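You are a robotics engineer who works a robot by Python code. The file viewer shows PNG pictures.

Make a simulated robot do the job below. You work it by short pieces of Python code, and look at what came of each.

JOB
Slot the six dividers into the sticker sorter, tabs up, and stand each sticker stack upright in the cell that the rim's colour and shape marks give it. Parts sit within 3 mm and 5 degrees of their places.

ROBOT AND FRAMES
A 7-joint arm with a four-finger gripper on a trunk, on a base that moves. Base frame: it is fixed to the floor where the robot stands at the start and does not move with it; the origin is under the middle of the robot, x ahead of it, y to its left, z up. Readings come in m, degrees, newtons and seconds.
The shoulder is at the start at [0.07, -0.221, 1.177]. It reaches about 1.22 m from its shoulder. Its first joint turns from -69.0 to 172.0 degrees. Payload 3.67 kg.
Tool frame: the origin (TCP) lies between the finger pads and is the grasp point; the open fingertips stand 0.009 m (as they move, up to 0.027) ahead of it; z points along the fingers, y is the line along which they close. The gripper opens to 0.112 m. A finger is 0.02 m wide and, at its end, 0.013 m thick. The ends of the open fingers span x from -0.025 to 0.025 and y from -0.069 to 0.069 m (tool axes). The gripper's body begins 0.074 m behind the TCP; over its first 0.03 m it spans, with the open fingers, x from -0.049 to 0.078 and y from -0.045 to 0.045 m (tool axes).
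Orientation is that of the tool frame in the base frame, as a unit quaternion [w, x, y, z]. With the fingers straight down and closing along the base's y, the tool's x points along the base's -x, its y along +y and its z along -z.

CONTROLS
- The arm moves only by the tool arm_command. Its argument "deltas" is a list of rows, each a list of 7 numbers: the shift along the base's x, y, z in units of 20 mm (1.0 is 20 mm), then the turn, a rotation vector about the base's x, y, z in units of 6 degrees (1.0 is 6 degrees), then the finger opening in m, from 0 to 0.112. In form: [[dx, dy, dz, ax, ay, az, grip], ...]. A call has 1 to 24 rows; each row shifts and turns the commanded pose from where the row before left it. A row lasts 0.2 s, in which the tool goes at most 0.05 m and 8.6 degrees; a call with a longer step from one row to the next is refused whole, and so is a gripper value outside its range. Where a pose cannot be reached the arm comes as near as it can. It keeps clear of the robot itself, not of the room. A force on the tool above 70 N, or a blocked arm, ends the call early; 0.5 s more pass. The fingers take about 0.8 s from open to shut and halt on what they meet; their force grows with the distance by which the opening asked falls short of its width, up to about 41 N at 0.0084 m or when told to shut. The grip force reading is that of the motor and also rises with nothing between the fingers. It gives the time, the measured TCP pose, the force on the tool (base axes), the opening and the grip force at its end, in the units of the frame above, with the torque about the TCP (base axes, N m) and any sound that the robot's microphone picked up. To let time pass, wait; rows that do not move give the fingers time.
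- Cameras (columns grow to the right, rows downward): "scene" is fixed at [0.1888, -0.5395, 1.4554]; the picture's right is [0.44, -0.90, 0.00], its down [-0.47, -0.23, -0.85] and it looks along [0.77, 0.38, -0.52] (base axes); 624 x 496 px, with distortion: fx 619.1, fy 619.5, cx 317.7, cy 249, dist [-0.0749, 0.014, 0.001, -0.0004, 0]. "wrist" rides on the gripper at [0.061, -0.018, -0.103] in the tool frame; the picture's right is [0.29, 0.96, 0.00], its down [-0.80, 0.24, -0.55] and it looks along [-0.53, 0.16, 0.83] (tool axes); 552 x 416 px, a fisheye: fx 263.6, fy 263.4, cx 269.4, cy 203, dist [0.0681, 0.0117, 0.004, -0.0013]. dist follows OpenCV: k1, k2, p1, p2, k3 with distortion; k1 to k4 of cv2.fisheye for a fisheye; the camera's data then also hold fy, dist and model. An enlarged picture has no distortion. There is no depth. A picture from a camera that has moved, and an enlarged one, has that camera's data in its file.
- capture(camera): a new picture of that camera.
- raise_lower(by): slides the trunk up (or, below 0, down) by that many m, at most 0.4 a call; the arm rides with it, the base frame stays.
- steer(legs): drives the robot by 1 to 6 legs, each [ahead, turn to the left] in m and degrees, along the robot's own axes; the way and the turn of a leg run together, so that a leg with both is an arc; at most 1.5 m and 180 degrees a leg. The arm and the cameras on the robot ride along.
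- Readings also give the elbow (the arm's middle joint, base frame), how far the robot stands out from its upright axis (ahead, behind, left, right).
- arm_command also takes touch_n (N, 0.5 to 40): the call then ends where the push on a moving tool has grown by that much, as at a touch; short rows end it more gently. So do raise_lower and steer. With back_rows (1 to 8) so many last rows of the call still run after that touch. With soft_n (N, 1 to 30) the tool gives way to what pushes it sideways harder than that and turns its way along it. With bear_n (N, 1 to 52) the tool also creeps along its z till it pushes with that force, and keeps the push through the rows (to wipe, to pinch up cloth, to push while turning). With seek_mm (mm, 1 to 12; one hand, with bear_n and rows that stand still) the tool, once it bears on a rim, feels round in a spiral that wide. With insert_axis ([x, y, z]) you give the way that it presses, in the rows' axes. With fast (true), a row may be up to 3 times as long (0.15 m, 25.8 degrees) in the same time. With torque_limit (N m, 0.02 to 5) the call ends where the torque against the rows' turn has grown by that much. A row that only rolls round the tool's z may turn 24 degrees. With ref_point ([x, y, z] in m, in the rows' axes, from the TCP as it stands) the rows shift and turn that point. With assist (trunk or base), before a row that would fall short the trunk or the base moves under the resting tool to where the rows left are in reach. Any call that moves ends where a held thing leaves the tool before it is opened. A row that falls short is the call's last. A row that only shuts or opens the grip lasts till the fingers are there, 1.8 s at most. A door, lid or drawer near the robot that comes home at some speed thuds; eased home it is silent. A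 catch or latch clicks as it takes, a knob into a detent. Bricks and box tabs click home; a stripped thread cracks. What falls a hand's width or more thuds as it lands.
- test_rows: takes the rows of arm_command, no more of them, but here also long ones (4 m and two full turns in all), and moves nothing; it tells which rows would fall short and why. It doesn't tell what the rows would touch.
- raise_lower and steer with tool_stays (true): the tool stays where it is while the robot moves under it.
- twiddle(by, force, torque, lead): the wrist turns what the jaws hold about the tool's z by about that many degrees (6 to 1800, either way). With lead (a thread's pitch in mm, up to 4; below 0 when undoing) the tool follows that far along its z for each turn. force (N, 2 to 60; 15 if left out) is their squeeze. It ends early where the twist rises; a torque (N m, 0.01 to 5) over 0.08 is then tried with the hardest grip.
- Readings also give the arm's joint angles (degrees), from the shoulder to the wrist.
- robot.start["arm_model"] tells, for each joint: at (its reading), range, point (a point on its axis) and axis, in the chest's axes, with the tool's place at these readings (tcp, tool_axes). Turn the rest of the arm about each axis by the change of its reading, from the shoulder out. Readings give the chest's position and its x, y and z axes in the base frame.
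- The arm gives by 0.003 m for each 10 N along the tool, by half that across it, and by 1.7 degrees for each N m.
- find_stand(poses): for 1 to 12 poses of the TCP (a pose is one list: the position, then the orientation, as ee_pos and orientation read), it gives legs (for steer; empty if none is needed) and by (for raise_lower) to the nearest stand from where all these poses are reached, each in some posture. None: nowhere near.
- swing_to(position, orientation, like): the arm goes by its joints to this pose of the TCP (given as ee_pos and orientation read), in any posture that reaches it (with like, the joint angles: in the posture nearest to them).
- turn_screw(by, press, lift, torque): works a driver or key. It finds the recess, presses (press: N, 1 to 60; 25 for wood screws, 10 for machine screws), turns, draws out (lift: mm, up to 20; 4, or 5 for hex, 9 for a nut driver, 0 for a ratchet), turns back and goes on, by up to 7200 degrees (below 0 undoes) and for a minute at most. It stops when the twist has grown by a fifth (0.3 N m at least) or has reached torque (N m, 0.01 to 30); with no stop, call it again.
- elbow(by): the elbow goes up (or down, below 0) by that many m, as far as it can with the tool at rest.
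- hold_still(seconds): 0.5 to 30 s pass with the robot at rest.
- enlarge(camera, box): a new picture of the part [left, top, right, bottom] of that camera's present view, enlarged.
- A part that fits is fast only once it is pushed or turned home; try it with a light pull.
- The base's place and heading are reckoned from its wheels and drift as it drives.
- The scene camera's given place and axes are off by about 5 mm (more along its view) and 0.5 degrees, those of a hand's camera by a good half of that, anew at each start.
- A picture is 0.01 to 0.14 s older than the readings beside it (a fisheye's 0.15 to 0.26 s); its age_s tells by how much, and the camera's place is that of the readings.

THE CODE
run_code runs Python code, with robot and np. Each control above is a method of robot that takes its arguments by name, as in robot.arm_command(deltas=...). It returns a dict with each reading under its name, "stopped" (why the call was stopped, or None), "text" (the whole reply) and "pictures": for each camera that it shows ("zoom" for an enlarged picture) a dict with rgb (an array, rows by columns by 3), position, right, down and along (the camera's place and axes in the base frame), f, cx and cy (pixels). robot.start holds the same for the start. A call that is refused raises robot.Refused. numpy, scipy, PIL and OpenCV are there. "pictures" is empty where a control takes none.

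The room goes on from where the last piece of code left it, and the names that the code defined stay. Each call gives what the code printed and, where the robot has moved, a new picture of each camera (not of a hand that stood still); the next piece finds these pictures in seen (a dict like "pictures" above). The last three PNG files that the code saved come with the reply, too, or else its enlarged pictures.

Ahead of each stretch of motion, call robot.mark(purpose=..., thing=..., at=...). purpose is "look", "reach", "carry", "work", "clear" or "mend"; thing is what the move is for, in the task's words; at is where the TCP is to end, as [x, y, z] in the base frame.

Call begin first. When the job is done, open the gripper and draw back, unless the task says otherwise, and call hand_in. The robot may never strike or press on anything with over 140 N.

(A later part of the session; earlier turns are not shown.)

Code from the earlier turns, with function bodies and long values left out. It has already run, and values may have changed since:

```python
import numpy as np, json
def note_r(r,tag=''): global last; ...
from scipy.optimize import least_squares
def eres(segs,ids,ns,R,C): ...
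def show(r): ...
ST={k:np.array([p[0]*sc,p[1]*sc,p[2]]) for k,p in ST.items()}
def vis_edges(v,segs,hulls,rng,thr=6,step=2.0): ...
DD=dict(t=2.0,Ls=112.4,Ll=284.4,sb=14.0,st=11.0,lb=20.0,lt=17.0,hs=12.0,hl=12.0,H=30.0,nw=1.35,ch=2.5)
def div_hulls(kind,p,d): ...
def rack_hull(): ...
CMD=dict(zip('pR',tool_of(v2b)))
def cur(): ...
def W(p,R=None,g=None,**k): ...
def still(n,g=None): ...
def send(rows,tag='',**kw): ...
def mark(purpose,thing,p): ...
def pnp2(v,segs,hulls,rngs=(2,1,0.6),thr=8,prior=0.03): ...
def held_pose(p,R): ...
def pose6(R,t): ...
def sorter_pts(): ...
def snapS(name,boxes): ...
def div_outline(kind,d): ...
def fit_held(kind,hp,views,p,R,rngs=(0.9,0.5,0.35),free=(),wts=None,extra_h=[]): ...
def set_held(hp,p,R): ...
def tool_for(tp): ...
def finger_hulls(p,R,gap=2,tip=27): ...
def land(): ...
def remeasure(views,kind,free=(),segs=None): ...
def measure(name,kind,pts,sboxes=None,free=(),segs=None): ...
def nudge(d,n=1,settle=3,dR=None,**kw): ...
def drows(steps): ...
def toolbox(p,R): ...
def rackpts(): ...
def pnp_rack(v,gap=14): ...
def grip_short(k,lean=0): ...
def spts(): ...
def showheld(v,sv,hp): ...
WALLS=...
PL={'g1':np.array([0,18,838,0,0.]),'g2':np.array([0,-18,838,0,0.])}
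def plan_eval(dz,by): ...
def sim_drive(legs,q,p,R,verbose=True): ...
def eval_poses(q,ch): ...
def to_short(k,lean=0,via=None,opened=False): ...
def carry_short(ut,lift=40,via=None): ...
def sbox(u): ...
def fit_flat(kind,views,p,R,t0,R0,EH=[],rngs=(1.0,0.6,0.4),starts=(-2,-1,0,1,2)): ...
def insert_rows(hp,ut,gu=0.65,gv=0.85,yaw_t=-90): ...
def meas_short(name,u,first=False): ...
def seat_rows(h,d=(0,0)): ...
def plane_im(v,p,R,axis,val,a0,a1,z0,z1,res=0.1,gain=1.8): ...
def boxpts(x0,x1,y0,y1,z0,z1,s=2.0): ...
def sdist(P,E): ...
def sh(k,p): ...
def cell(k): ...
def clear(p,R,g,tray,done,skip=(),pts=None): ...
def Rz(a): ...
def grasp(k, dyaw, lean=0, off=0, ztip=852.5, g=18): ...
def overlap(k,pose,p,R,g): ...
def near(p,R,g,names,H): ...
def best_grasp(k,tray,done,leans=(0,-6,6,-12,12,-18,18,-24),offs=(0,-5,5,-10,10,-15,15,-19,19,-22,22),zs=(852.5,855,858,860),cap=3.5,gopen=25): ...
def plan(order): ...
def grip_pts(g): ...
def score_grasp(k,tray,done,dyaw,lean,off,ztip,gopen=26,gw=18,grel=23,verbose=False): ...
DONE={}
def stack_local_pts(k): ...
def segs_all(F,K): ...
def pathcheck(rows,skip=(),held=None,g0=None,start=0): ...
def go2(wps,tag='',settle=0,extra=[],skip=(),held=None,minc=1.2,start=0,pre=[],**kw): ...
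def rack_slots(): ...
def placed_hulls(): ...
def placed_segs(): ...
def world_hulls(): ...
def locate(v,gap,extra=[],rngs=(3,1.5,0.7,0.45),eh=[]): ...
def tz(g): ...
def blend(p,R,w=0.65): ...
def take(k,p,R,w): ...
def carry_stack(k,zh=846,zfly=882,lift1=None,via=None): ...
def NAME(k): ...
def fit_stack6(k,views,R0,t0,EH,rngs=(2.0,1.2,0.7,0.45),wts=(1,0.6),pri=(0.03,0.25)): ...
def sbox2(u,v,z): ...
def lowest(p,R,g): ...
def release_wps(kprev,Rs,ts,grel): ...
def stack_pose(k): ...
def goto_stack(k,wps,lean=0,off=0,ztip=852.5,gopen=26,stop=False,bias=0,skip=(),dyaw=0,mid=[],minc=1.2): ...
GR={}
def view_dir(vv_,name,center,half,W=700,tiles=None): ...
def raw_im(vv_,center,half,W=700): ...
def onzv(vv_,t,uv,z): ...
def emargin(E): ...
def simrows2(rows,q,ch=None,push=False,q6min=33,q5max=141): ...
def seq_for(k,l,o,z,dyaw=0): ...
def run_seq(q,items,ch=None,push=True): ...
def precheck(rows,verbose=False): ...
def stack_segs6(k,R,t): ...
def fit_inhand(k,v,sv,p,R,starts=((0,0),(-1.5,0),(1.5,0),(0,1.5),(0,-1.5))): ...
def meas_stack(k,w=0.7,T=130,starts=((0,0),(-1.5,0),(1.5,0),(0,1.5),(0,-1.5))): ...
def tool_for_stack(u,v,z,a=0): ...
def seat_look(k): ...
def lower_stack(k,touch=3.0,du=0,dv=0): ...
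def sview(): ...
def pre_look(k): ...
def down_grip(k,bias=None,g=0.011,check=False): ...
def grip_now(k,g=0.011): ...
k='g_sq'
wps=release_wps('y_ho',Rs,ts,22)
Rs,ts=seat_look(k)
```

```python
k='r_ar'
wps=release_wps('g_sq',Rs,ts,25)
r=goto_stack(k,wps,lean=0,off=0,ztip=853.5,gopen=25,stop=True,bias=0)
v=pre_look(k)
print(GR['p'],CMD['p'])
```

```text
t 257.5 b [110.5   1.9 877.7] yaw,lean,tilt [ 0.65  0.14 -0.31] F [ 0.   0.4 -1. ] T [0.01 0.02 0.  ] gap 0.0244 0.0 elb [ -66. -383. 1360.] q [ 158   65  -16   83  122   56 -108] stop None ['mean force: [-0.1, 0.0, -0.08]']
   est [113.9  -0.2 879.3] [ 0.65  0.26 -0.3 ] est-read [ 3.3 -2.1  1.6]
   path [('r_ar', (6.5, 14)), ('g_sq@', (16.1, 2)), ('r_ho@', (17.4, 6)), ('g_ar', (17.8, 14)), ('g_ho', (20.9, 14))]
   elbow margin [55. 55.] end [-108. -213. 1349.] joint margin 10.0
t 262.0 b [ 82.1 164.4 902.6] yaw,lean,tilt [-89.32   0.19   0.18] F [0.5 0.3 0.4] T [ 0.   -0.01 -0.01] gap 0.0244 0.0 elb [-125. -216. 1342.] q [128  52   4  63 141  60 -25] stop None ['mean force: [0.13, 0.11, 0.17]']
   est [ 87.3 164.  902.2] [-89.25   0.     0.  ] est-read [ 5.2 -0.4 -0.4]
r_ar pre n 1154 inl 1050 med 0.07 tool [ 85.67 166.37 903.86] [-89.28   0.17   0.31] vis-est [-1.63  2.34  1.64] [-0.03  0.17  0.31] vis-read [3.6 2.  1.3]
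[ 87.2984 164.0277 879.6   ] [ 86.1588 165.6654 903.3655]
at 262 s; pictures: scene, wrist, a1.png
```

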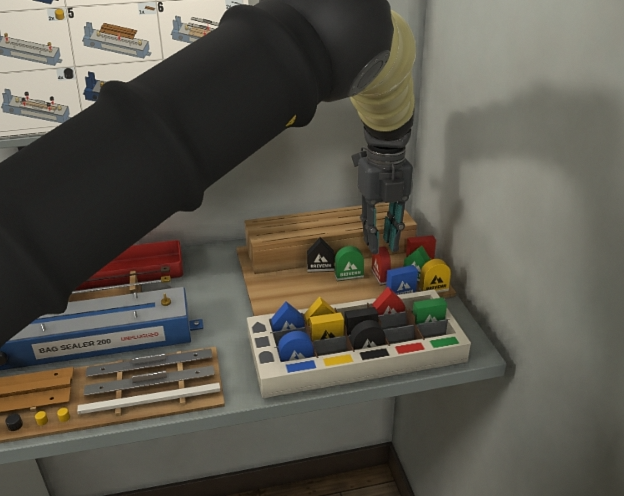

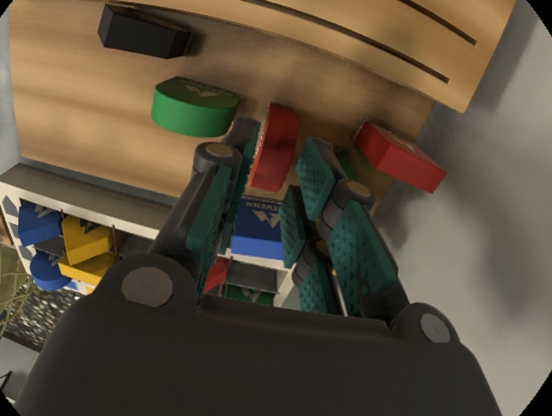

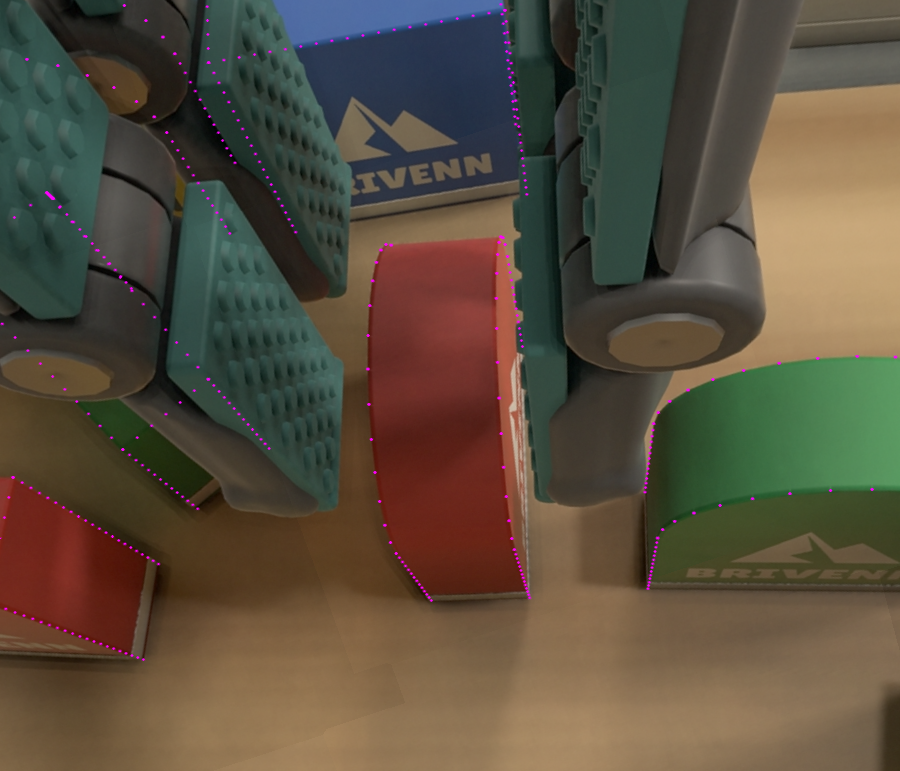

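```python
def fit_placed(k,views,wts=None,starts=((0,0),(1.5,0),(-1.5,0),(0,1.5),(0,-1.5)),eh=[],upd=False):
    q=DONE[k]; EH=[sh(j,x) for j,x in ST.items()]+[sh(j,x) for j,x in DONE.items() if j!=k]+WALLS+[rack_hull()]+sum([div_hulls(j[0],x,DD) for j,x in PL.items()],[])+eh
    P=lambda x:(Rz(q[2]+x[2]),np.array([q[0]+x[0],q[1]+x[1],808.])); best=None; wts=wts or [1]*len(views)
    for s0 in starts:
        x=np.array([*s0,0.])
        for rg in (1.6,0.9,0.5):
            S,H=stack_segs6(k,*P(x)); obs=[vis_edges(u_,S,[H]+EH,rg,thr=6,step=1.0) for u_ in views]
            f=lambda x: np.concatenate([eres(stack_segs6(k,*P(x))[0],*obs[j],u_['R'],u_['C'])*wts[j] for j,u_ in enumerate(views) if len(obs[j][0])]+[0.05*x])
            s=least_squares(f,x,loss='cauchy',f_scale=max(0.1,rg/5),max_nfev=10); x=s.x
        sc_=np.exp(-(s.fun/0.2)**2).sum()
        if best is None or sc_>best[0]: best=(sc_,x.copy(),[len(o[0]) for o in obs])
    q2=q[:3]+best[1]; c=cell(k); print(k,'was',np.round(q[:3],1),'fit',np.round(q2,1),'off',np.round(q2[:2]-c[:2],1),round(float(np.linalg.norm(q2[:2]-c[:2])),1),'score',round(best[0]),best[2])
    if upd: DONE[k]=q2
    return q2
svs={j:snapS('s',[sbox2(DONE[j][0],DONE[j][1],850)]) for j in DONE}
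for j in DONE: fit_placed(j,[svs[j]])
FH=finger_hulls(CMD['p'],CMD['R'],24.4,tz(24.4))
for j in ['y_ho','k_sq','y_sq','b_ho','g_sq']:
    try: fit_placed(j,[v],eh=FH)
    except Exception as e: print(j,e)
```

```text
y_sq was [-56.1   0.5  -0.2] fit [-56.2  -0.1  -0.3] off [-0.2 -0.1] 0.2 score 121 [165]
k_ar was [  0.6 -35.3   0. ] fit [ -0.2 -35.4   0.3] off [-0.2  0.6] 0.6 score 95 [113]
b_ho was [-111.3   36.3    0.1] fit [-110.9   36.6    0.9] off [1.1 0.6] 1.2 score 139 [182]
k_sq was [ 0.1  1.4 -0.1] fit [-0.   1.4  0.5] off [-0.   1.4] 1.4 score 103 [129]
r_ho was [57.1 35.4 -0.1] fit [57.8 36.   0.6] off [1.8 0. ] 1.8 score 127 [147]
b_ar was [-112.4  -34.5   -0.2] fit [-112.4  -34.4   -0.1] off [-0.4  1.6] 1.6 score 89 [119]
y_ho was [-57.7  37.    0. ] fit [-56.9  36.   -0.5] off [-0.9  0. ] 0.9 score 133 [156]
g_sq was [112.9  -1.3   0.3] fit [113.9  -1.4   0.7] off [ 1.9 -1.4] 2.4 score 114 [165]
y_ho was [-57.7  37.    0. ] fit [-57.2  35.6  -1.6] off [-1.2 -0.4] 1.3 score 107 [137]
k_sq was [ 0.1  1.4 -0.1] fit [ 0.1  1.4 -3.6] off [0.1 1.4] 1.4 score 11 [9]
y_sq was [-56.1   0.5  -0.2] fit [-56.3   0.1  -0.7] off [-0.3  0.1] 0.3 score 86 [110]
b_ho was [-111.3   36.3    0.1] fit [-111.2   36.5   -1. ] off [0.8 0.5] 1.0 score 91 [114]
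g_sq was [112.9  -1.3   0.3] fit [112.9   2.5   5.4] off [0.9 2.5] 2.7 score 52 [54]
at 262 s; pictures: 1193_zoom.png, 1194_zoom.png, 1195_zoom.png
```

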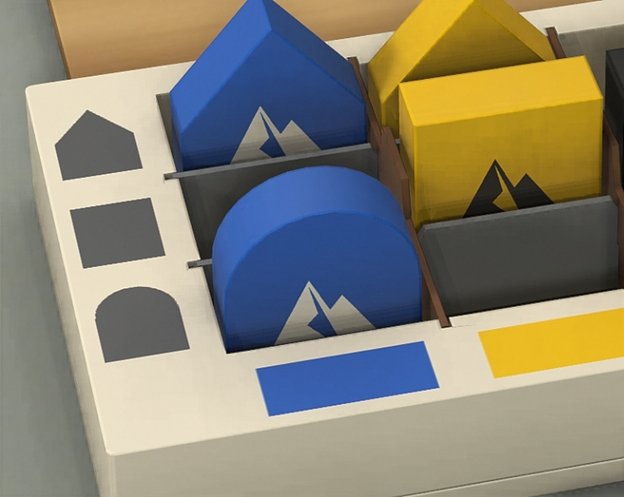

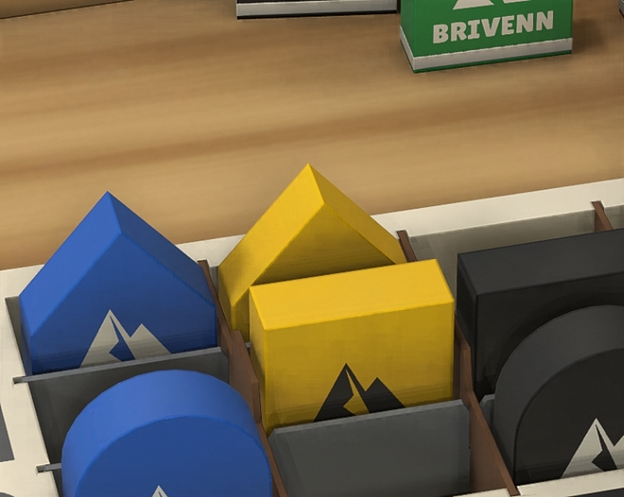

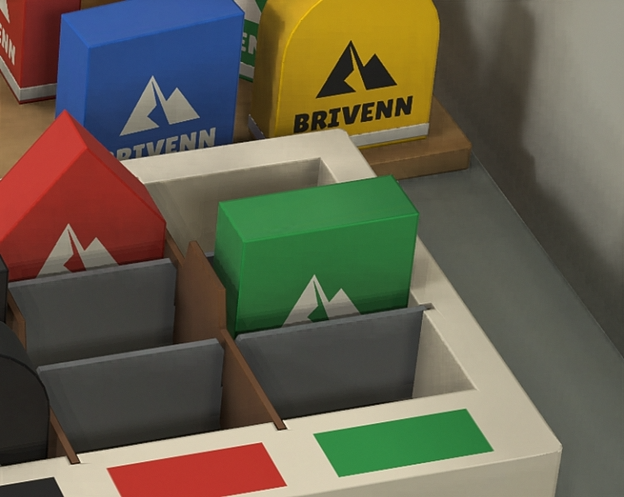

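```python
DONE['y_ho'][:3]=[-57.0,35.9,-0.7]; DONE['g_sq'][:3]=[113.5,-1.4,0.6]; DONE['r_ho'][:3]=[57.4,35.7,0.2]
down_grip(k)
r=carry_stack(k, zh=844, zfly=882)
v,sv,Rs,ts=meas_stack(k)
FH=finger_hulls(CMD['p'],CMD['R'],18,tz(18))+[stack_segs6(k,Rs,ts)[1]]
for j in ['g_sq','r_ho','k_sq','k_ar']:
    try: fit_placed(j,[v],eh=FH)
    except Exception as e: print(j,e)
```

```text
path [('g_ar', (5.7, 5)), ('g_ho', (13.3, 5)), ('r_sq', (29.4, 5)), ('b_sq', (29.4, 5)), ('y_ar', (30.9, 5))]
   elbow margin [175. 175.] end [-116. -212. 1329.] joint margin 23.0
t 263.8 b [ 86.5 163.2 875.5] yaw,lean,tilt [-89.21   0.03  -0.25] F [-0.3  0.3  0.3] T [0.01 0.02 0.01] gap 0.0244 0.1 elb [-125. -210. 1329.] q [125  53   6  62 141  58 -26] stop None []
   est [ 87.3 164.  879.6] [-89.25   0.     0.  ] est-read [0.8 0.8 4.1]
t 265.3 b [ 88.1 163.1 878.3] yaw,lean,tilt [-89.21  -0.04  -0.11] F [1.2 0.5 0.2] T [-0.01 -0.   -0.01] gap 0.018 28.1 elb [-123. -213. 1326.] q [125  53   6  62 141  59 -26] stop None ['mean force: [0.02, -0.03, -0.44]']
   est [ 87.3 164.  879.6] [-89.25   0.     0.  ] est-read [-0.8  0.9  1.3]
   path [('h:k_ar@', (5.4, 17)), ('h:divb2', (6.0, 17)), ('h:divb4', (6.0, 17)), ('h:r_ho@', (7.6, 11)), ('h:divg2', (8.0, 17))]
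   elbow margin [62. 62.] end [ -52. -457. 1346.] joint margin -10.0
t 270.8 b [ 52.  -37.2 914.5] yaw,lean,tilt [-0.12  0.1  -0.21] F [ 0.6  0.6 -0.9] T [ 0.03 -0.03  0.01] gap 0.018 28.5 elb [-112. -385. 1445.] q [ 164   55  -29   95  131   48 -108] stop None ['mean force: [-0.07, 0.02, -0.47]']
   est [ 56.  -36.  915.6] [-0.  0. -0.] est-read [4.  1.2 1.1]
r_ar n 1245 inl 1111 med 0.074 tool [ 56.01 -36.43 914.14] [-0.06  0.14 -0.12] vis-est [ 0.01 -0.43 -1.46] [-0.06  0.14 -0.12] vis-read [ 4.   0.8 -0.4]
  stack r_ar [ 54.68 -37.11 846.36] rot [ 0.18 -0.27 -0.7 ] x [ 1.52 -3.82 -0.41 -0.88 -0.06  0.64] score 231 [118, 244] in tool [ 1.2 -0.8 67.8]
g_sq was [113.5  -1.4   0.6] fit [113.   -1.5   0.5] off [ 1.  -1.5] 1.8 score 29 [41]
r_ho was [57.4 35.7  0.2] fit [57.6 35.8 -0.1] off [ 1.6 -0.2] 1.6 score 110 [130]
k_sq was [ 0.1  1.4 -0.1] fit [-0.1  1.   0.5] off [-0.1  1. ] 1.0 score 170 [218]
k_ar was [  0.6 -35.3   0. ] fit [ -0.3 -35.8   0.6] off [-0.3  0.2] 0.3 score 158 [213]
at 271 s; pictures: scene, wrist, a1.png
```

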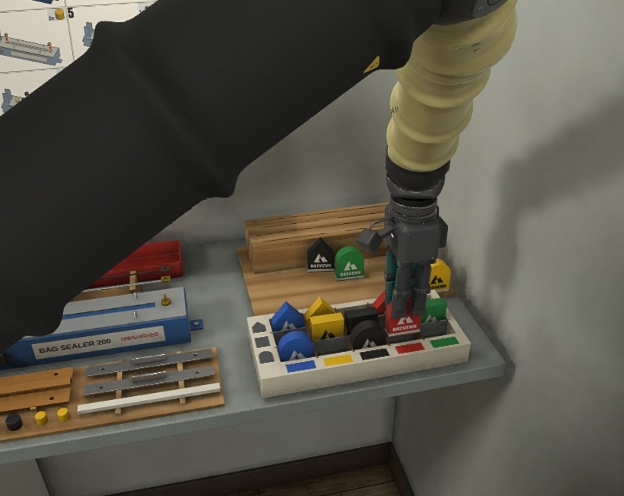

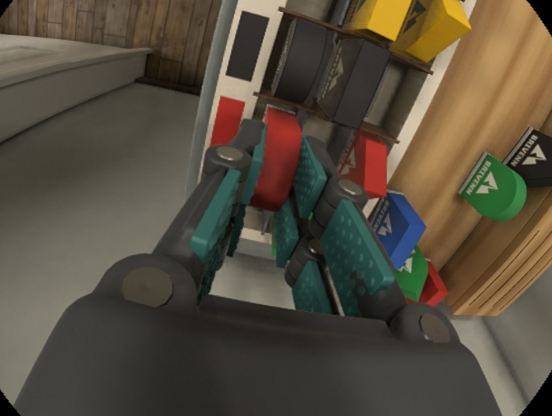

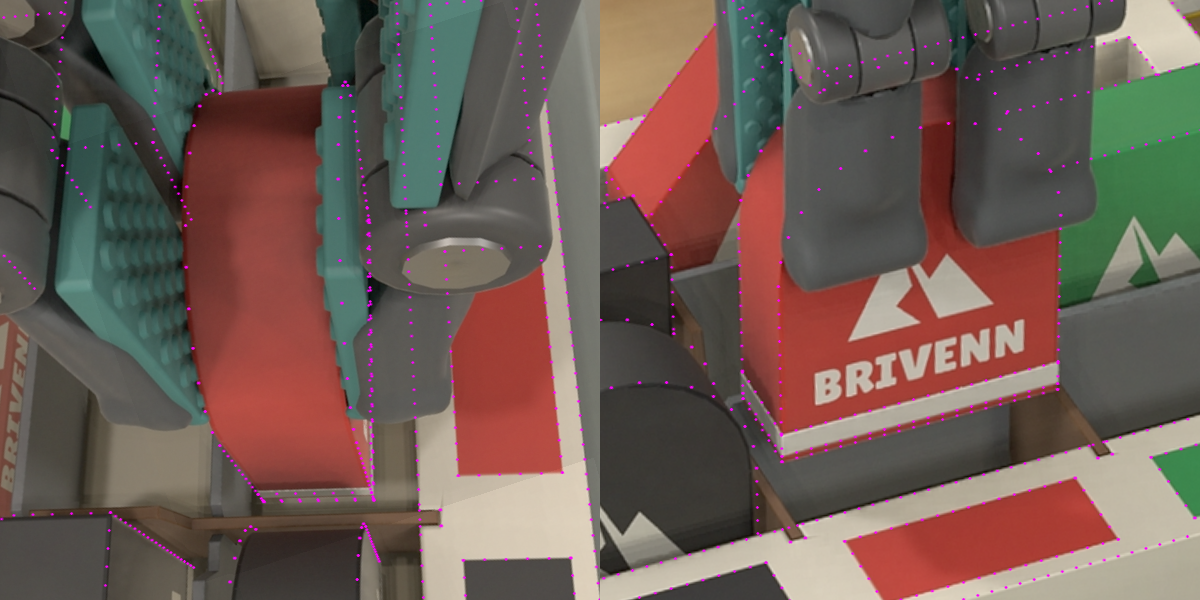

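```python
DONE['k_sq'][:3]=[-0.1,1.1,0.4]; DONE['k_ar'][:3]=[-0.2,-35.7,0.5]; DONE['g_sq'][:3]=[113.2,-1.45,0.55]
c=cell(k)
for du,dv in [(0,0),(0,-1),(-0.5,-0.5),(1.5,1)]:
    pt,Rt_=tool_for_stack(c[0]+du,c[1]+dv,808)
    print(du,dv,np.round(pt,1),round(lowest(pt,Rt_,18),1),[clear(pt,Rt_,g,[],list(DONE))[1] for g in (18,22)])
print(DD, PL)
```

```text
0 0 [ 57.6 -35.2 875.8] 849.5 [[('tabb2', 1.7), ('tabb4', 3.2), ('g_sq@', 4.7)], [('tabb2', 0.8), ('tabb4', 3.2), ('g_sq@', 4.7)]]
0 -1 [ 57.6 -36.2 875.8] 849.5 [[('tabb2', 2.7), ('tabb4', 3.3), ('g_sq@', 4.7)], [('tabb2', 0.8), ('tabb4', 3.2), ('g_sq@', 4.7)]]
-0.5 -0.5 [ 57.1 -35.7 875.8] 849.5 [[('tabb2', 2.2), ('tabb4', 2.9), ('g_sq@', 5.2)], [('tabb2', 1.3), ('tabb4', 2.7), ('g_sq@', 5.2)]]
1.5 1 [ 59.1 -34.2 875.8] 849.5 [[('tabb2', 0.8), ('g_sq@', 3.2), ('tabb4', 4.7)], [('tabb2', -0.4), ('g_sq@', 3.2), ('tabb4', 4.7)]]
{'t': 2.0, 'Ls': 112.3, 'Ll': np.float64(284.15470153001814), 'sb': np.float64(14.076871479173308), 'st': np.float64(10.684205627035498), 'lb': np.float64(19.849559507537275), 'lt': np.float64(16.95760669676604), 'hs': np.float64(11.828459567459737), 'hl': np.float64(10.949391499118276), 'H': 30.0, 'nw': 1.35, 'ch': 3.0, 'cb': 3.0, 'nd': 15.3, 'cx': 2.0, 'nb': np.float64(14.9132352224457)} {'g1': array([  0.,  18., 838.,   0.,   0.]), 'g2': array([  0., -18., 838.,   0.,   0.]), 'b2': array([ 84.,   0., 838., -90.,   0.]), 'b4': array([ 28.,   0., 838., -90.,   0.]), 'b1': array([-84.,   0., 838., -90.,   0.]), 'b3': array([-28.,   0., 838., -90.,   0.])}
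at 271 s; pictures: none, as the robot has not moved
```

```python
r,ts=lower_stack(k,du=-0.6,dv=-0.5); Rs,ts=seat_look(k); sview()
print([clear(CMD['p'],CMD['R'],g,[],list(DONE))[1] for g in (18,22)])
print(best_grasp('g_ar',list(ST),list(DONE)+['r_ar']))
score_grasp('g_ar',list(ST),list(DONE)+['r_ar'],0,0,0,853.5,25,verbose=True)
score_grasp('g_ar',list(ST),list(DONE)+['r_ar'],0,0,5,853.5,25,verbose=True)
```

```text
path [('h:divb4', (1.4, 9)), ('tabb2', (2.3, 9)), ('h:divb2', (2.6, 9)), ('tabb4', (2.9, 9)), ('h:k_ar@', (5.0, 0))]
   elbow margin [91. 91.] end [ -81. -374. 1413.] joint margin 6.0
t 272.1 b [ 52.7 -36.9 907.2] yaw,lean,tilt [ 0.54  0.1  -0.21] F [-0.9  0.5  5.4] T [0.03 0.22 0.01] gap 0.018 28.5 elb [ -98. -387. 1425.] q [ 163   57  -28   93  130   49 -110] stop stopped in row 4: the force on the tool changed by as much as was asked; the commanded pose now lies on the row's line, as far along as the tool got []
   est [ 54.  -35.3 908.7] [ 0.54  0.1  -0.21] est-read [1.3 1.6 1.5]
   stack est [ 52.7 -35.9 840.9]
r_ar seat n 1313 inl 1197 med 0.073 tool [ 53.35 -36.11 907.98] [ 0.43  0.04 -0.01] vis-est [-0.66 -0.84 -0.72] [-0.11 -0.05  0.2 ] vis-read [0.6 0.8 0.8]
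  seated r_ar [ 52.1 -36.9 840.2] [ 0.1 -0.4 -0.2]
[[('g_sq@', 17.9), ('k_sq@', 18.0), ('k_ar@', 21.6)], [('g_sq@', 17.9), ('k_sq@', 17.9), ('k_ar@', 21.5)]]
(5.5, 0, 0, 852.5)
g_ar dyaw 0 lean 0 off 0 ztip 853.5 open 25 area 398 pick [('k_ho', 4.1), ('rack', 25.0), ('b_sq', 43.4)] place [('g_sq@', 2.2), ('tabb2', 3.6), ('r_ar@', 7.2)]
g_ar dyaw 0 lean 0 off 5 ztip 853.5 open 25 area 389 pick [('k_ho', 7.9), ('rack', 25.0), ('b_sq', 42.7)] place [('g_sq@', 2.2), ('tabb2', 7.0), ('r_ar@', 12.0)]
at 272 s; pictures: scene, wrist, a1.png
```

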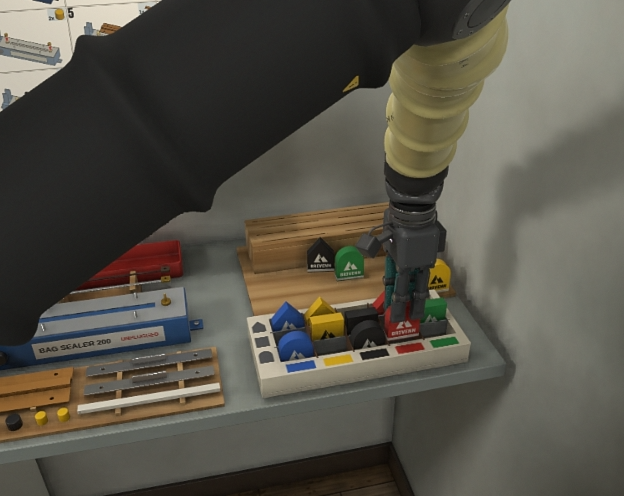

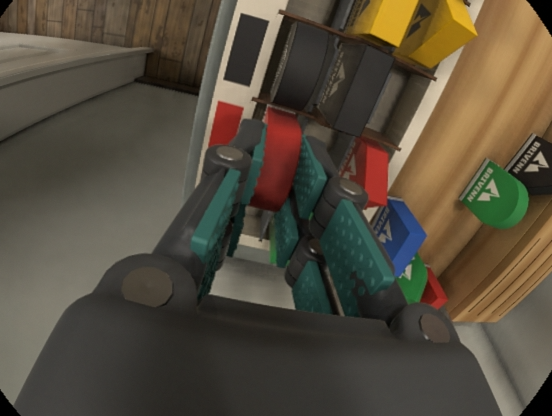

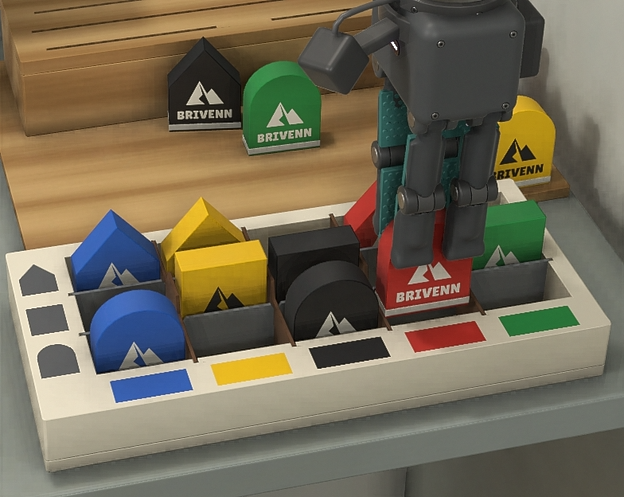

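```python
r=robot.hold_still(seconds=0.5); note_r(r,'hold'); show(r)
v,sv,Rs,ts=meas_stack(k,w=1.0)
```

```text
t 272.6 b [ 53.1 -36.9 907. ] yaw,lean,tilt [ 0.39  0.35 -0.21] F [-0.6  0.4  5. ] T [ 0.01  0.23 -0.01] gap 0.018 28.4 elb [-100. -386. 1426.] q [ 163   57  -28   93  130   49 -110] stop None ['mean force: [-1.11, 0.65, 5.3]']
r_ar n 1317 inl 1203 med 0.076 tool [ 54.62 -36.29 907.58] [ 0.47  0.54 -0.16] vis-est [ 1.21 -0.26 -0.47] [ 0.03  0.49 -0.13] vis-read [1.6 0.6 0.6]
  stack r_ar [ 53.89 -36.67 837.84] rot [-0.45  0.28  0.19] x [-1.19  1.98  0.16  0.82  0.67 -0.35] score 263 [109, 222] in tool [ 0.1 -0.6 69.7]
at 273 s; pictures: scene, wrist, a1.png
```

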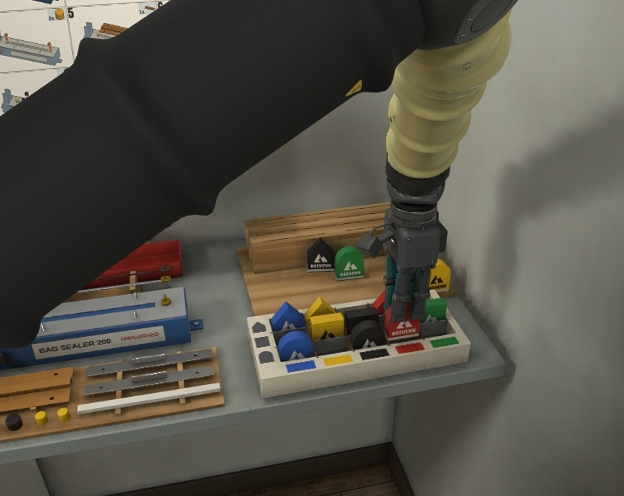

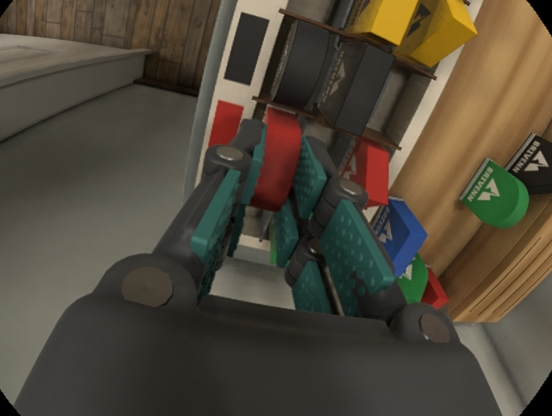

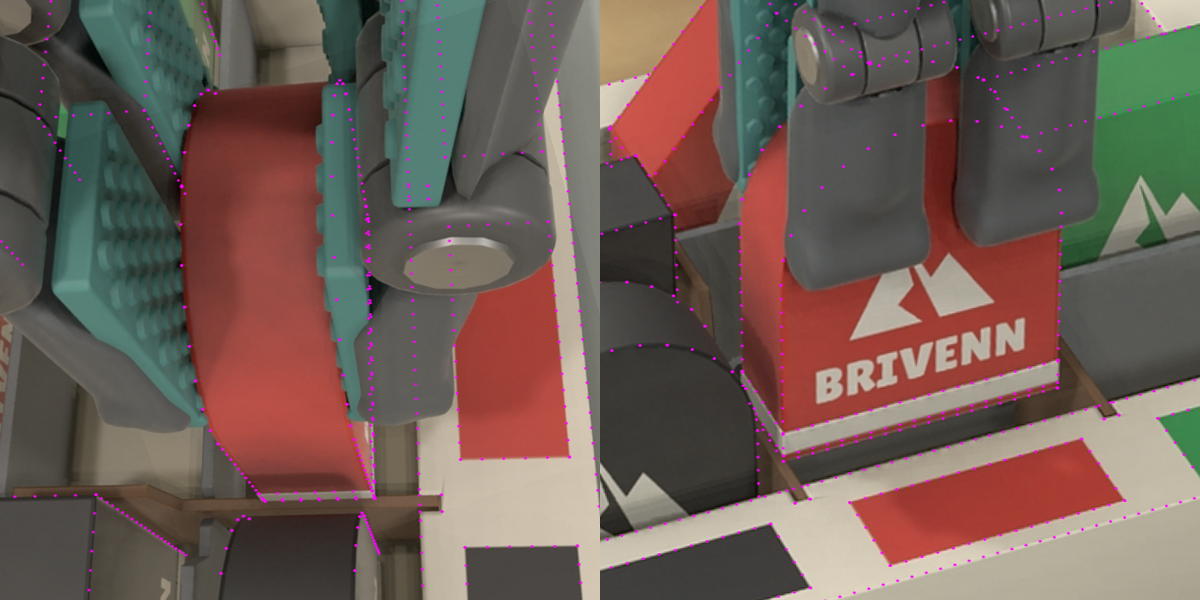

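```python
mark('mend',NAME(k),CMD['p']+[2.2,0.4,1.5])
r=send(drows([[1.0,0.2,1.5],[1.2,0.2,0]])+still(3),'shift')
v,sv,Rs,ts=meas_stack(k,w=0.9)
```

```text
t 273.7 b [ 56.7 -37.4 905.9] yaw,lean,tilt [ 0.39  0.3  -0.11] F [-2.6 -1.  -1.7] T [-0.01  0.14 -0.04] gap 0.018 28.1 elb [-102. -384. 1428.] q [ 164   57  -28   93  130   49 -110] stop None ['mean force: [-1.14, 0.87, -0.44]']
   est [ 56.8 -35.9 909.1] [ 0.47  0.54 -0.16] est-read [0.2 1.5 3.2]
r_ar n 1269 inl 1170 med 0.066 tool [ 59.06 -36.23 906.21] [ 0.4   0.38 -0.13] vis-est [ 2.24 -0.34 -2.87] [-0.07 -0.16  0.02] vis-read [2.4 1.2 0.3]
  stack r_ar [ 58.43 -36.68 836.67] rot [-0.53  0.35  0.04] x [-0.11 -0.21  0.23 -0.    0.05  0.09] score 267 [107, 225] in tool [ 0.2 -0.6 69.5]
at 274 s; pictures: scene, wrist, a1.png
```

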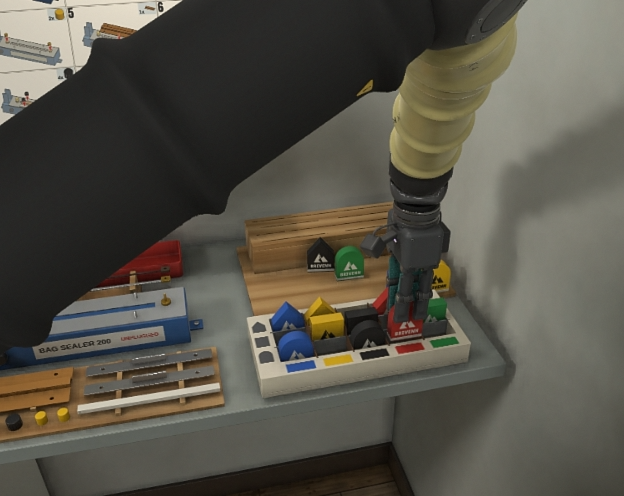

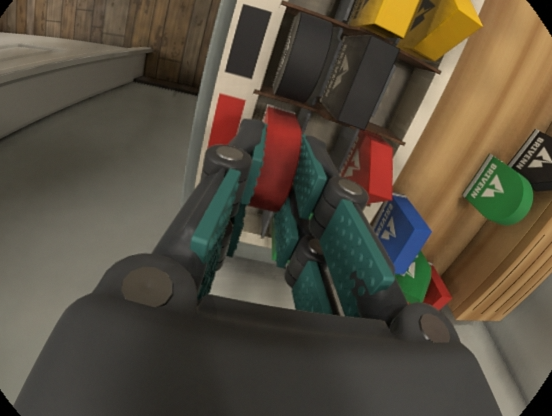

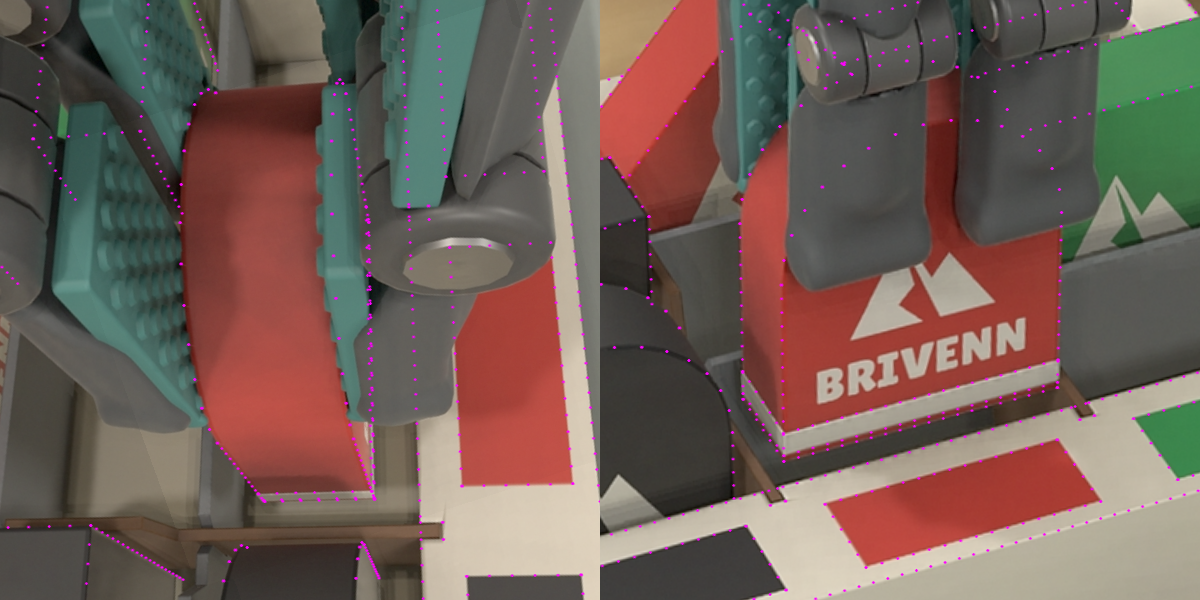

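```python
mark('carry',NAME(k),tool_for_stack(*cell(k)[:2],808)[0])
r,ts=lower_stack(k,du=0.3,dv=0,touch=3.5); Rs,ts=seat_look(k); sview()
print([clear(CMD['p'],CMD['R'],g,[],list(DONE))[1] for g in (18,22)])
```

```text
path [('h:divb2', (0.3, 0)), ('h:divb4', (2.3, 8)), ('tabb2', (2.7, 8)), ('tabb4', (3.0, 8)), ('k_sq@', (6.4, 8))]
   elbow margin [96. 96.] end [ -86. -374. 1408.] joint margin 7.0
t 277.8 b [ 54.4 -35.5 877.3] yaw,lean,tilt [ 0.28  0.1  -0.21] F [-0.  -0.6  2.4] T [-0.06 -0.03 -0.03] gap 0.018 28.0 elb [ -94. -378. 1411.] q [ 161   58  -26   93  128   47 -108] stop stopped in row 14: the force on the tool changed by as much as was asked; the commanded pose now lies on the row's line, as far along as the tool got ['mean force: [-0.04, 0.11, 0.03]']
   est [ 55.7 -33.9 878.8] [ 0.28  0.1  -0.21] est-read [1.3 1.6 1.5]
   stack est [ 55.4 -34.3 809.3]
r_ar seat n 1133 inl 1078 med 0.063 tool [ 54.9  -34.98 878.9 ] [ 0.42 -0.05  0.04] vis-est [-0.75 -1.08  0.1 ] [ 0.13 -0.15  0.25] vis-read [0.5 0.5 1.6]
  seated r_ar [ 54.8 -35.6 809.4] [-0.7 -0.1  0.1]
[[('tabb4', 2.9), ('tabb2', 3.2), ('k_sq@', 4.8)], [('tabb4', 2.9), ('tabb2', 3.2), ('k_sq@', 4.8)]]
at 278 s; pictures: scene, wrist, a1.png
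```

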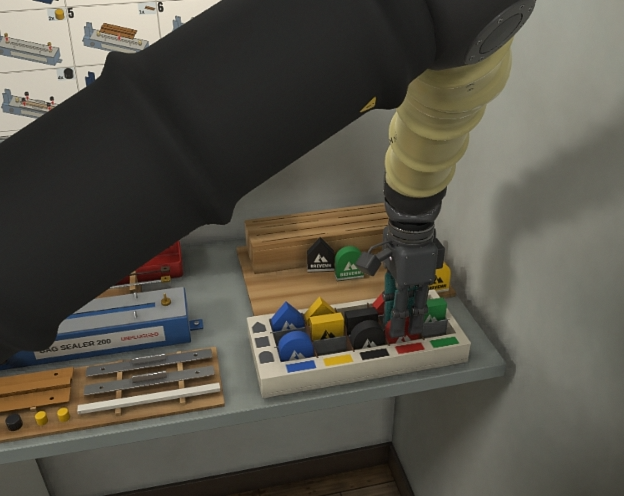

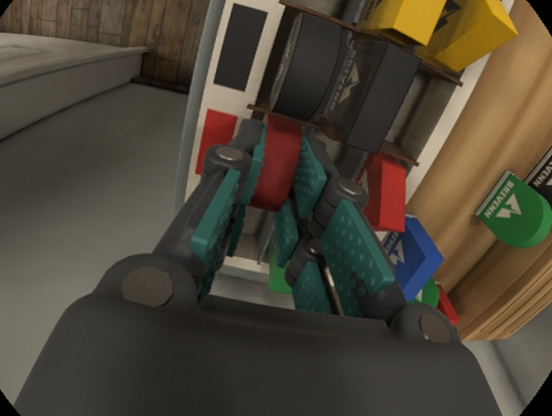

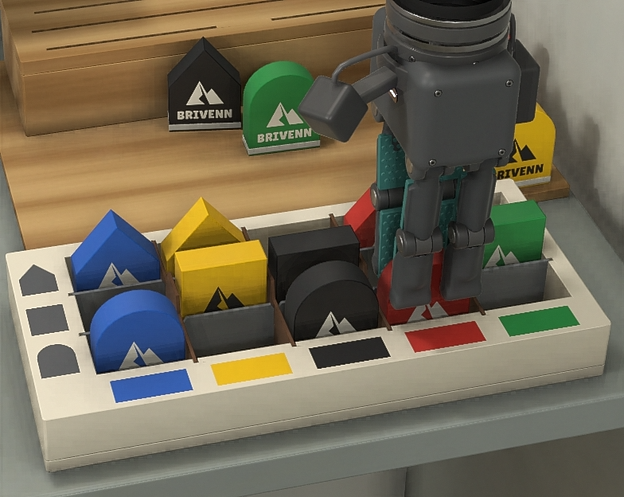

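```python
k='g_ar'
wps=release_wps('r_ar',Rs,ts,23)
r=goto_stack(k,wps,lean=0,off=5,ztip=854,gopen=28)
r=carry_stack(k, zh=845, zfly=884)
v,sv,Rs,ts=meas_stack(k)
FH=finger_hulls(CMD['p'],CMD['R'],18,tz(18))+[stack_segs6(k,Rs,ts)[1]]
for j in ['g_sq','r_ho','r_ar']:
    try: fit_placed(j,[v],eh=FH)
    except Exception as e: print(j,e)
```

```text
t 279.4 b [ 52.8 -35.7 877.8] yaw,lean,tilt [ 0.28  0.1  -0.21] F [-0.5  0.3  0.4] T [-0.05  0.02  0.  ] gap 0.0222 0.1 elb [ -98. -380. 1417.] q [ 161   58  -27   94  128   47 -107] stop None ['mean force: [-0.32, 0.02, 0.18]']
   est [ 55.  -34.9 878.9] [ 0.4  -0.04  0.01] est-read [2.2 0.8 1.1]
   path [('k_ho', (8.1, 11)), ('r_ho@', (9.1, 4)), ('r_ar@', (9.2, 2)), ('k_sq@', (14.7, 2)), ('g_sq@', (14.8, 2))]
   elbow margin [93. 93.] end [-122. -205. 1347.] joint margin 6.0
t 283.9 b [ 34.1 179.1 878.7] yaw,lean,tilt [-1.25  0.3  -0.36] F [-2.   0.7  1.5] T [ 0.04  0.06 -0.02] gap 0.0182 28.7 elb [-133. -207. 1339.] q [ 126   52    6   67  140   56 -109] stop None ['mean force: [0.16, 0.13, 0.57]']
   est [ 36.5 179.1 880.1] [-1.46  0.    0.  ] est-read [ 2.4 -0.   1.4]
   path [('h:wall3', (7.0, 12)), ('h:divb2', (7.0, 12)), ('h:r_ar@', (7.2, 12)), ('h:divg2', (8.0, 12)), ('h:wall0', (8.0, 12))]
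   elbow margin [85. 85.] end [ -75. -404. 1383.] joint margin 2.0
t 287.8 b [116.7 -36.  915.1] yaw,lean,tilt [-0.48  0.15 -0.05] F [-0.3 -0.2 -0.7] T [-0.    0.01  0.  ] gap 0.0182 28.8 elb [ -96. -387. 1418.] q [ 163   58  -27   86  132   53 -114] stop None ['mean force: [0.14, -0.13, -0.55]']
   est [117.  -36.  917.1] [ 0.  0. -0.] est-read [0.3 0.  2. ]
g_ar n 1209 inl 1102 med 0.062 tool [119.46 -36.16 917.39] [-0.32  0.21  0.08] vis-est [ 2.46 -0.16  0.29] [-0.32  0.21  0.08] vis-read [ 2.8 -0.1  2.3]
  stack g_ar [115.22 -37.17 846.5 ] rot [-0.44 -0.06 -0.79] x [-0.78 -1.22 -0.27 -0.65  0.35  0.47] score 256 [121, 237] in tool [ 4.  -0.9 70.9]
g_sq was [113.2  -1.4   0.6] fit [113.8  -1.5   0.5] off [ 1.8 -1.5] 2.4 score 128 [154]
r_ho was [57.4 35.7  0.2] fit [57.6 35.8 -0.1] off [ 1.6 -0.2] 1.6 score 151 [192]
r_ar was [ 54.8 -35.6   0.1] fit [ 55.2 -35.3   0.3] off [-0.8  0.7] 1.0 score 163 [243]
at 288 s; pictures: scene, wrist, a1.png
```

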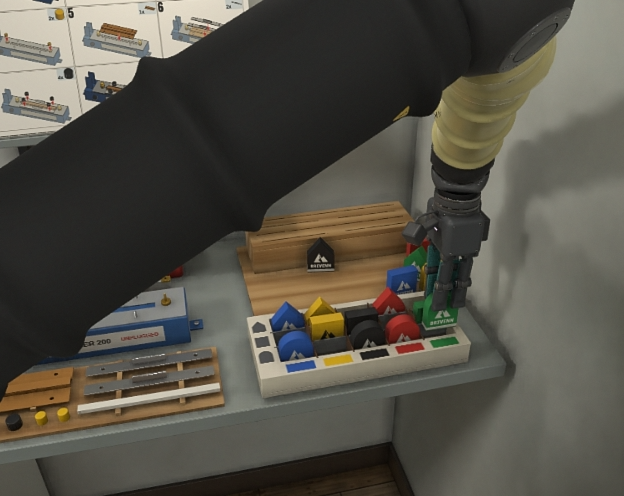

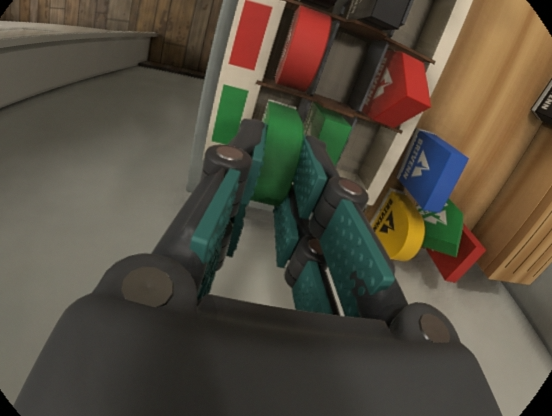

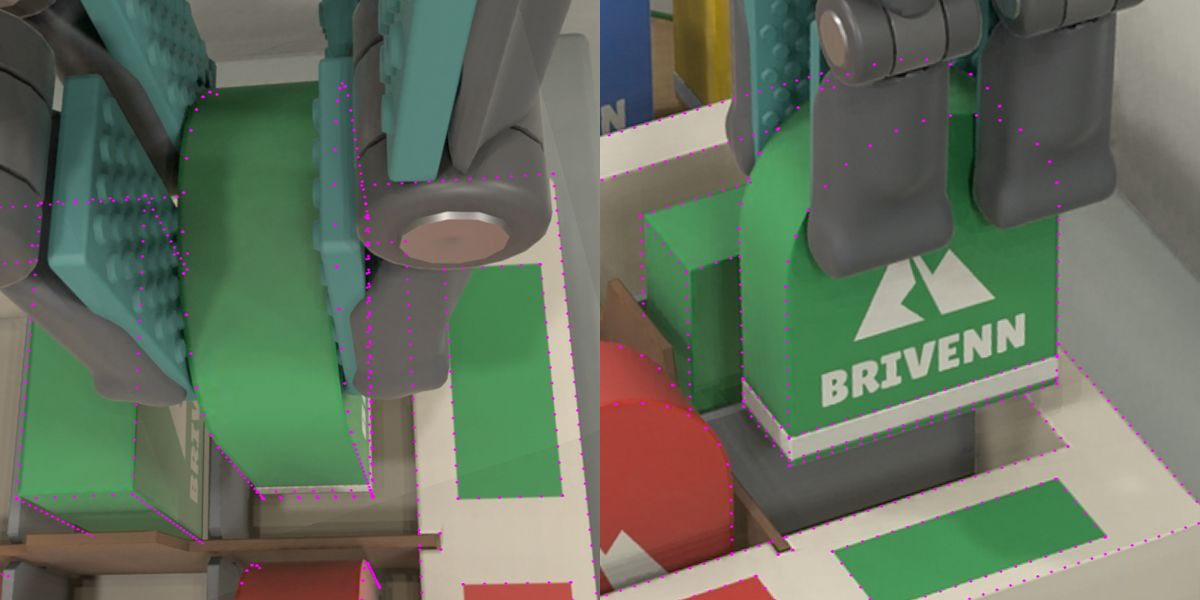

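```python
DONE['g_sq'][:3]=[113.8,-1.5,0.55]; DONE['r_ar'][:3]=[55.2,-35.3,0.3]; DONE['r_ho'][:3]=[57.6,35.8,0]
pt,Rt_=tool_for_stack(112,-37.0,841.5)
r=go2([W(pt,Rt_,step=0.004)],'centre',settle=3,held=k)
v,sv,Rs,ts=meas_stack(k,w=0.8)
for dv in (0,-0.5,-1,-1.3):
    pt,Rt_=tool_for_stack(112,-36+dv,808); print(dv,[clear(pt,Rt_,g,[],list(DONE))[1][:2] for g in (18,21.5)])
```

```text
path [('h:wall3', (3.4, 1)), ('h:divb2', (3.4, 1)), ('h:r_ar@', (6.7, 1)), ('h:wall0', (6.8, 0)), ('h:divg2', (8.8, 0))]
   elbow margin [80. 80.] end [ -70. -388. 1406.] joint margin 7.0
t 289.5 b [113.6 -36.5 910.1] yaw,lean,tilt [ 0.39 -0.01 -0.51] F [ 0.5  0.4 -0.2] T [-0.03 -0.01  0.03] gap 0.0182 28.4 elb [ -92. -389. 1412.] q [ 163   59  -27   87  131   52 -114] stop None ['mean force: [-0.01, 0.12, -0.45]']
   est [116.3 -36.  912.4] [ 0.47  0.27 -0.  ] est-read [2.7 0.4 2.3]
g_ar n 1258 inl 1191 med 0.05 tool [116.27 -36.08 910.35] [ 0.46  0.21 -0.37] vis-est [-0.03 -0.05 -2.03] [-0.01 -0.06 -0.37] vis-read [2.7 0.4 0.3]
  stack g_ar [112.69 -36.48 840.08] rot [-0.5  -0.08  0.18] x [-0.64 -0.61 -0.01  0.58  0.52 -0.19] score 280 [125, 235] in tool [ 3.3 -0.8 70.3]
0 [[('g_sq@', 3.7), ('tabb2', 5.4)], [('g_sq@', 2.0), ('tabb2', 5.4)]]
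-0.5 [[('g_sq@', 4.2), ('tabb2', 5.4)], [('g_sq@', 2.5), ('tabb2', 5.4)]]
-1 [[('g_sq@', 4.7), ('tabb2', 5.4)], [('g_sq@', 3.0), ('tabb2', 5.4)]]
-1.3 [[('g_sq@', 5.0), ('tabb2', 5.4)], [('g_sq@', 3.3), ('tabb2', 5.4)]]
at 290 s; pictures: scene, wrist, a1.png
```

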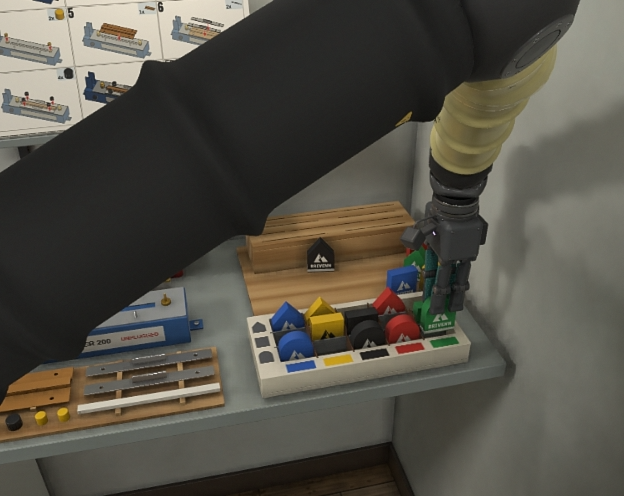

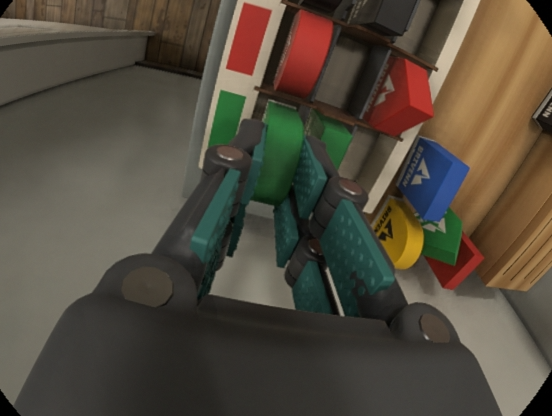

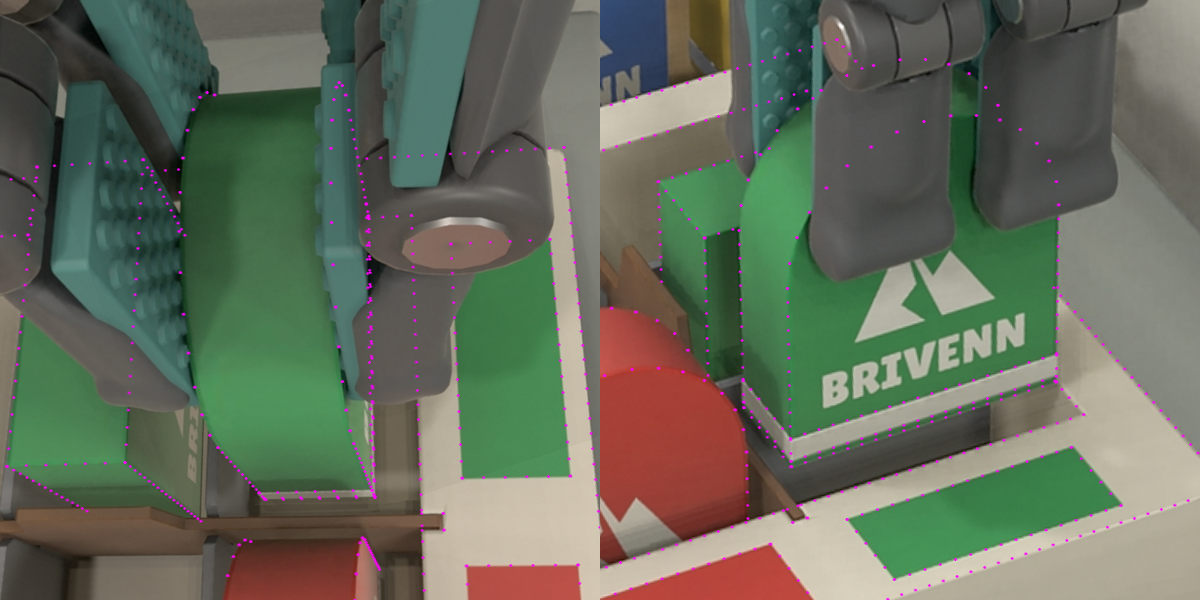

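```python
r,ts=lower_stack(k,du=0.3,dv=-0.7); Rs,ts=seat_look(k); sview()
print([clear(CMD['p'],CMD['R'],g,[],list(DONE))[1] for g in (18,22)])
```

```text
path [('h:wall3', (1.4, 0)), ('h:divb2', (2.3, 7)), ('g_sq@', (3.0, 7)), ('tabb2', (5.7, 5)), ('h:r_ar@', (7.0, 0))]
   elbow margin [72. 72.] end [ -62. -380. 1386.] joint margin 7.0
t 291.9 b [112.  -36.7 878. ] yaw,lean,tilt [0.28 0.36 0.04] F [ 0.3 -0.4  0.1] T [-0.01  0.02  0.  ] gap 0.0182 28.1 elb [ -89. -382. 1400.] q [ 160   60  -26   86  130   50 -114] stop stopped in row 10: the force on the tool changed by as much as was asked; the commanded pose now lies on the row's line, as far along as the tool got []
   est [113.3 -35.1 879.5] [0.28 0.36 0.04] est-read [1.3 1.6 1.5]
   stack est [109.5 -36.  809.2]
g_ar seat n 1109 inl 1059 med 0.062 tool [115.1  -36.07 879.61] [0.37 0.32 0.26] vis-est [ 1.8  -0.98  0.11] [ 0.09 -0.04  0.22] vis-read [3.1 0.6 1.6]
  seated g_ar [111.4 -37.2 809.3] [-1.1  0.   0.1]
[[('g_sq@', 4.6), ('tabb2', 4.6), ('r_ar@', 9.8)], [('g_sq@', 2.6), ('tabb2', 4.6), ('r_ar@', 9.8)]]
at 292 s; pictures: scene, wrist, a1.png
```

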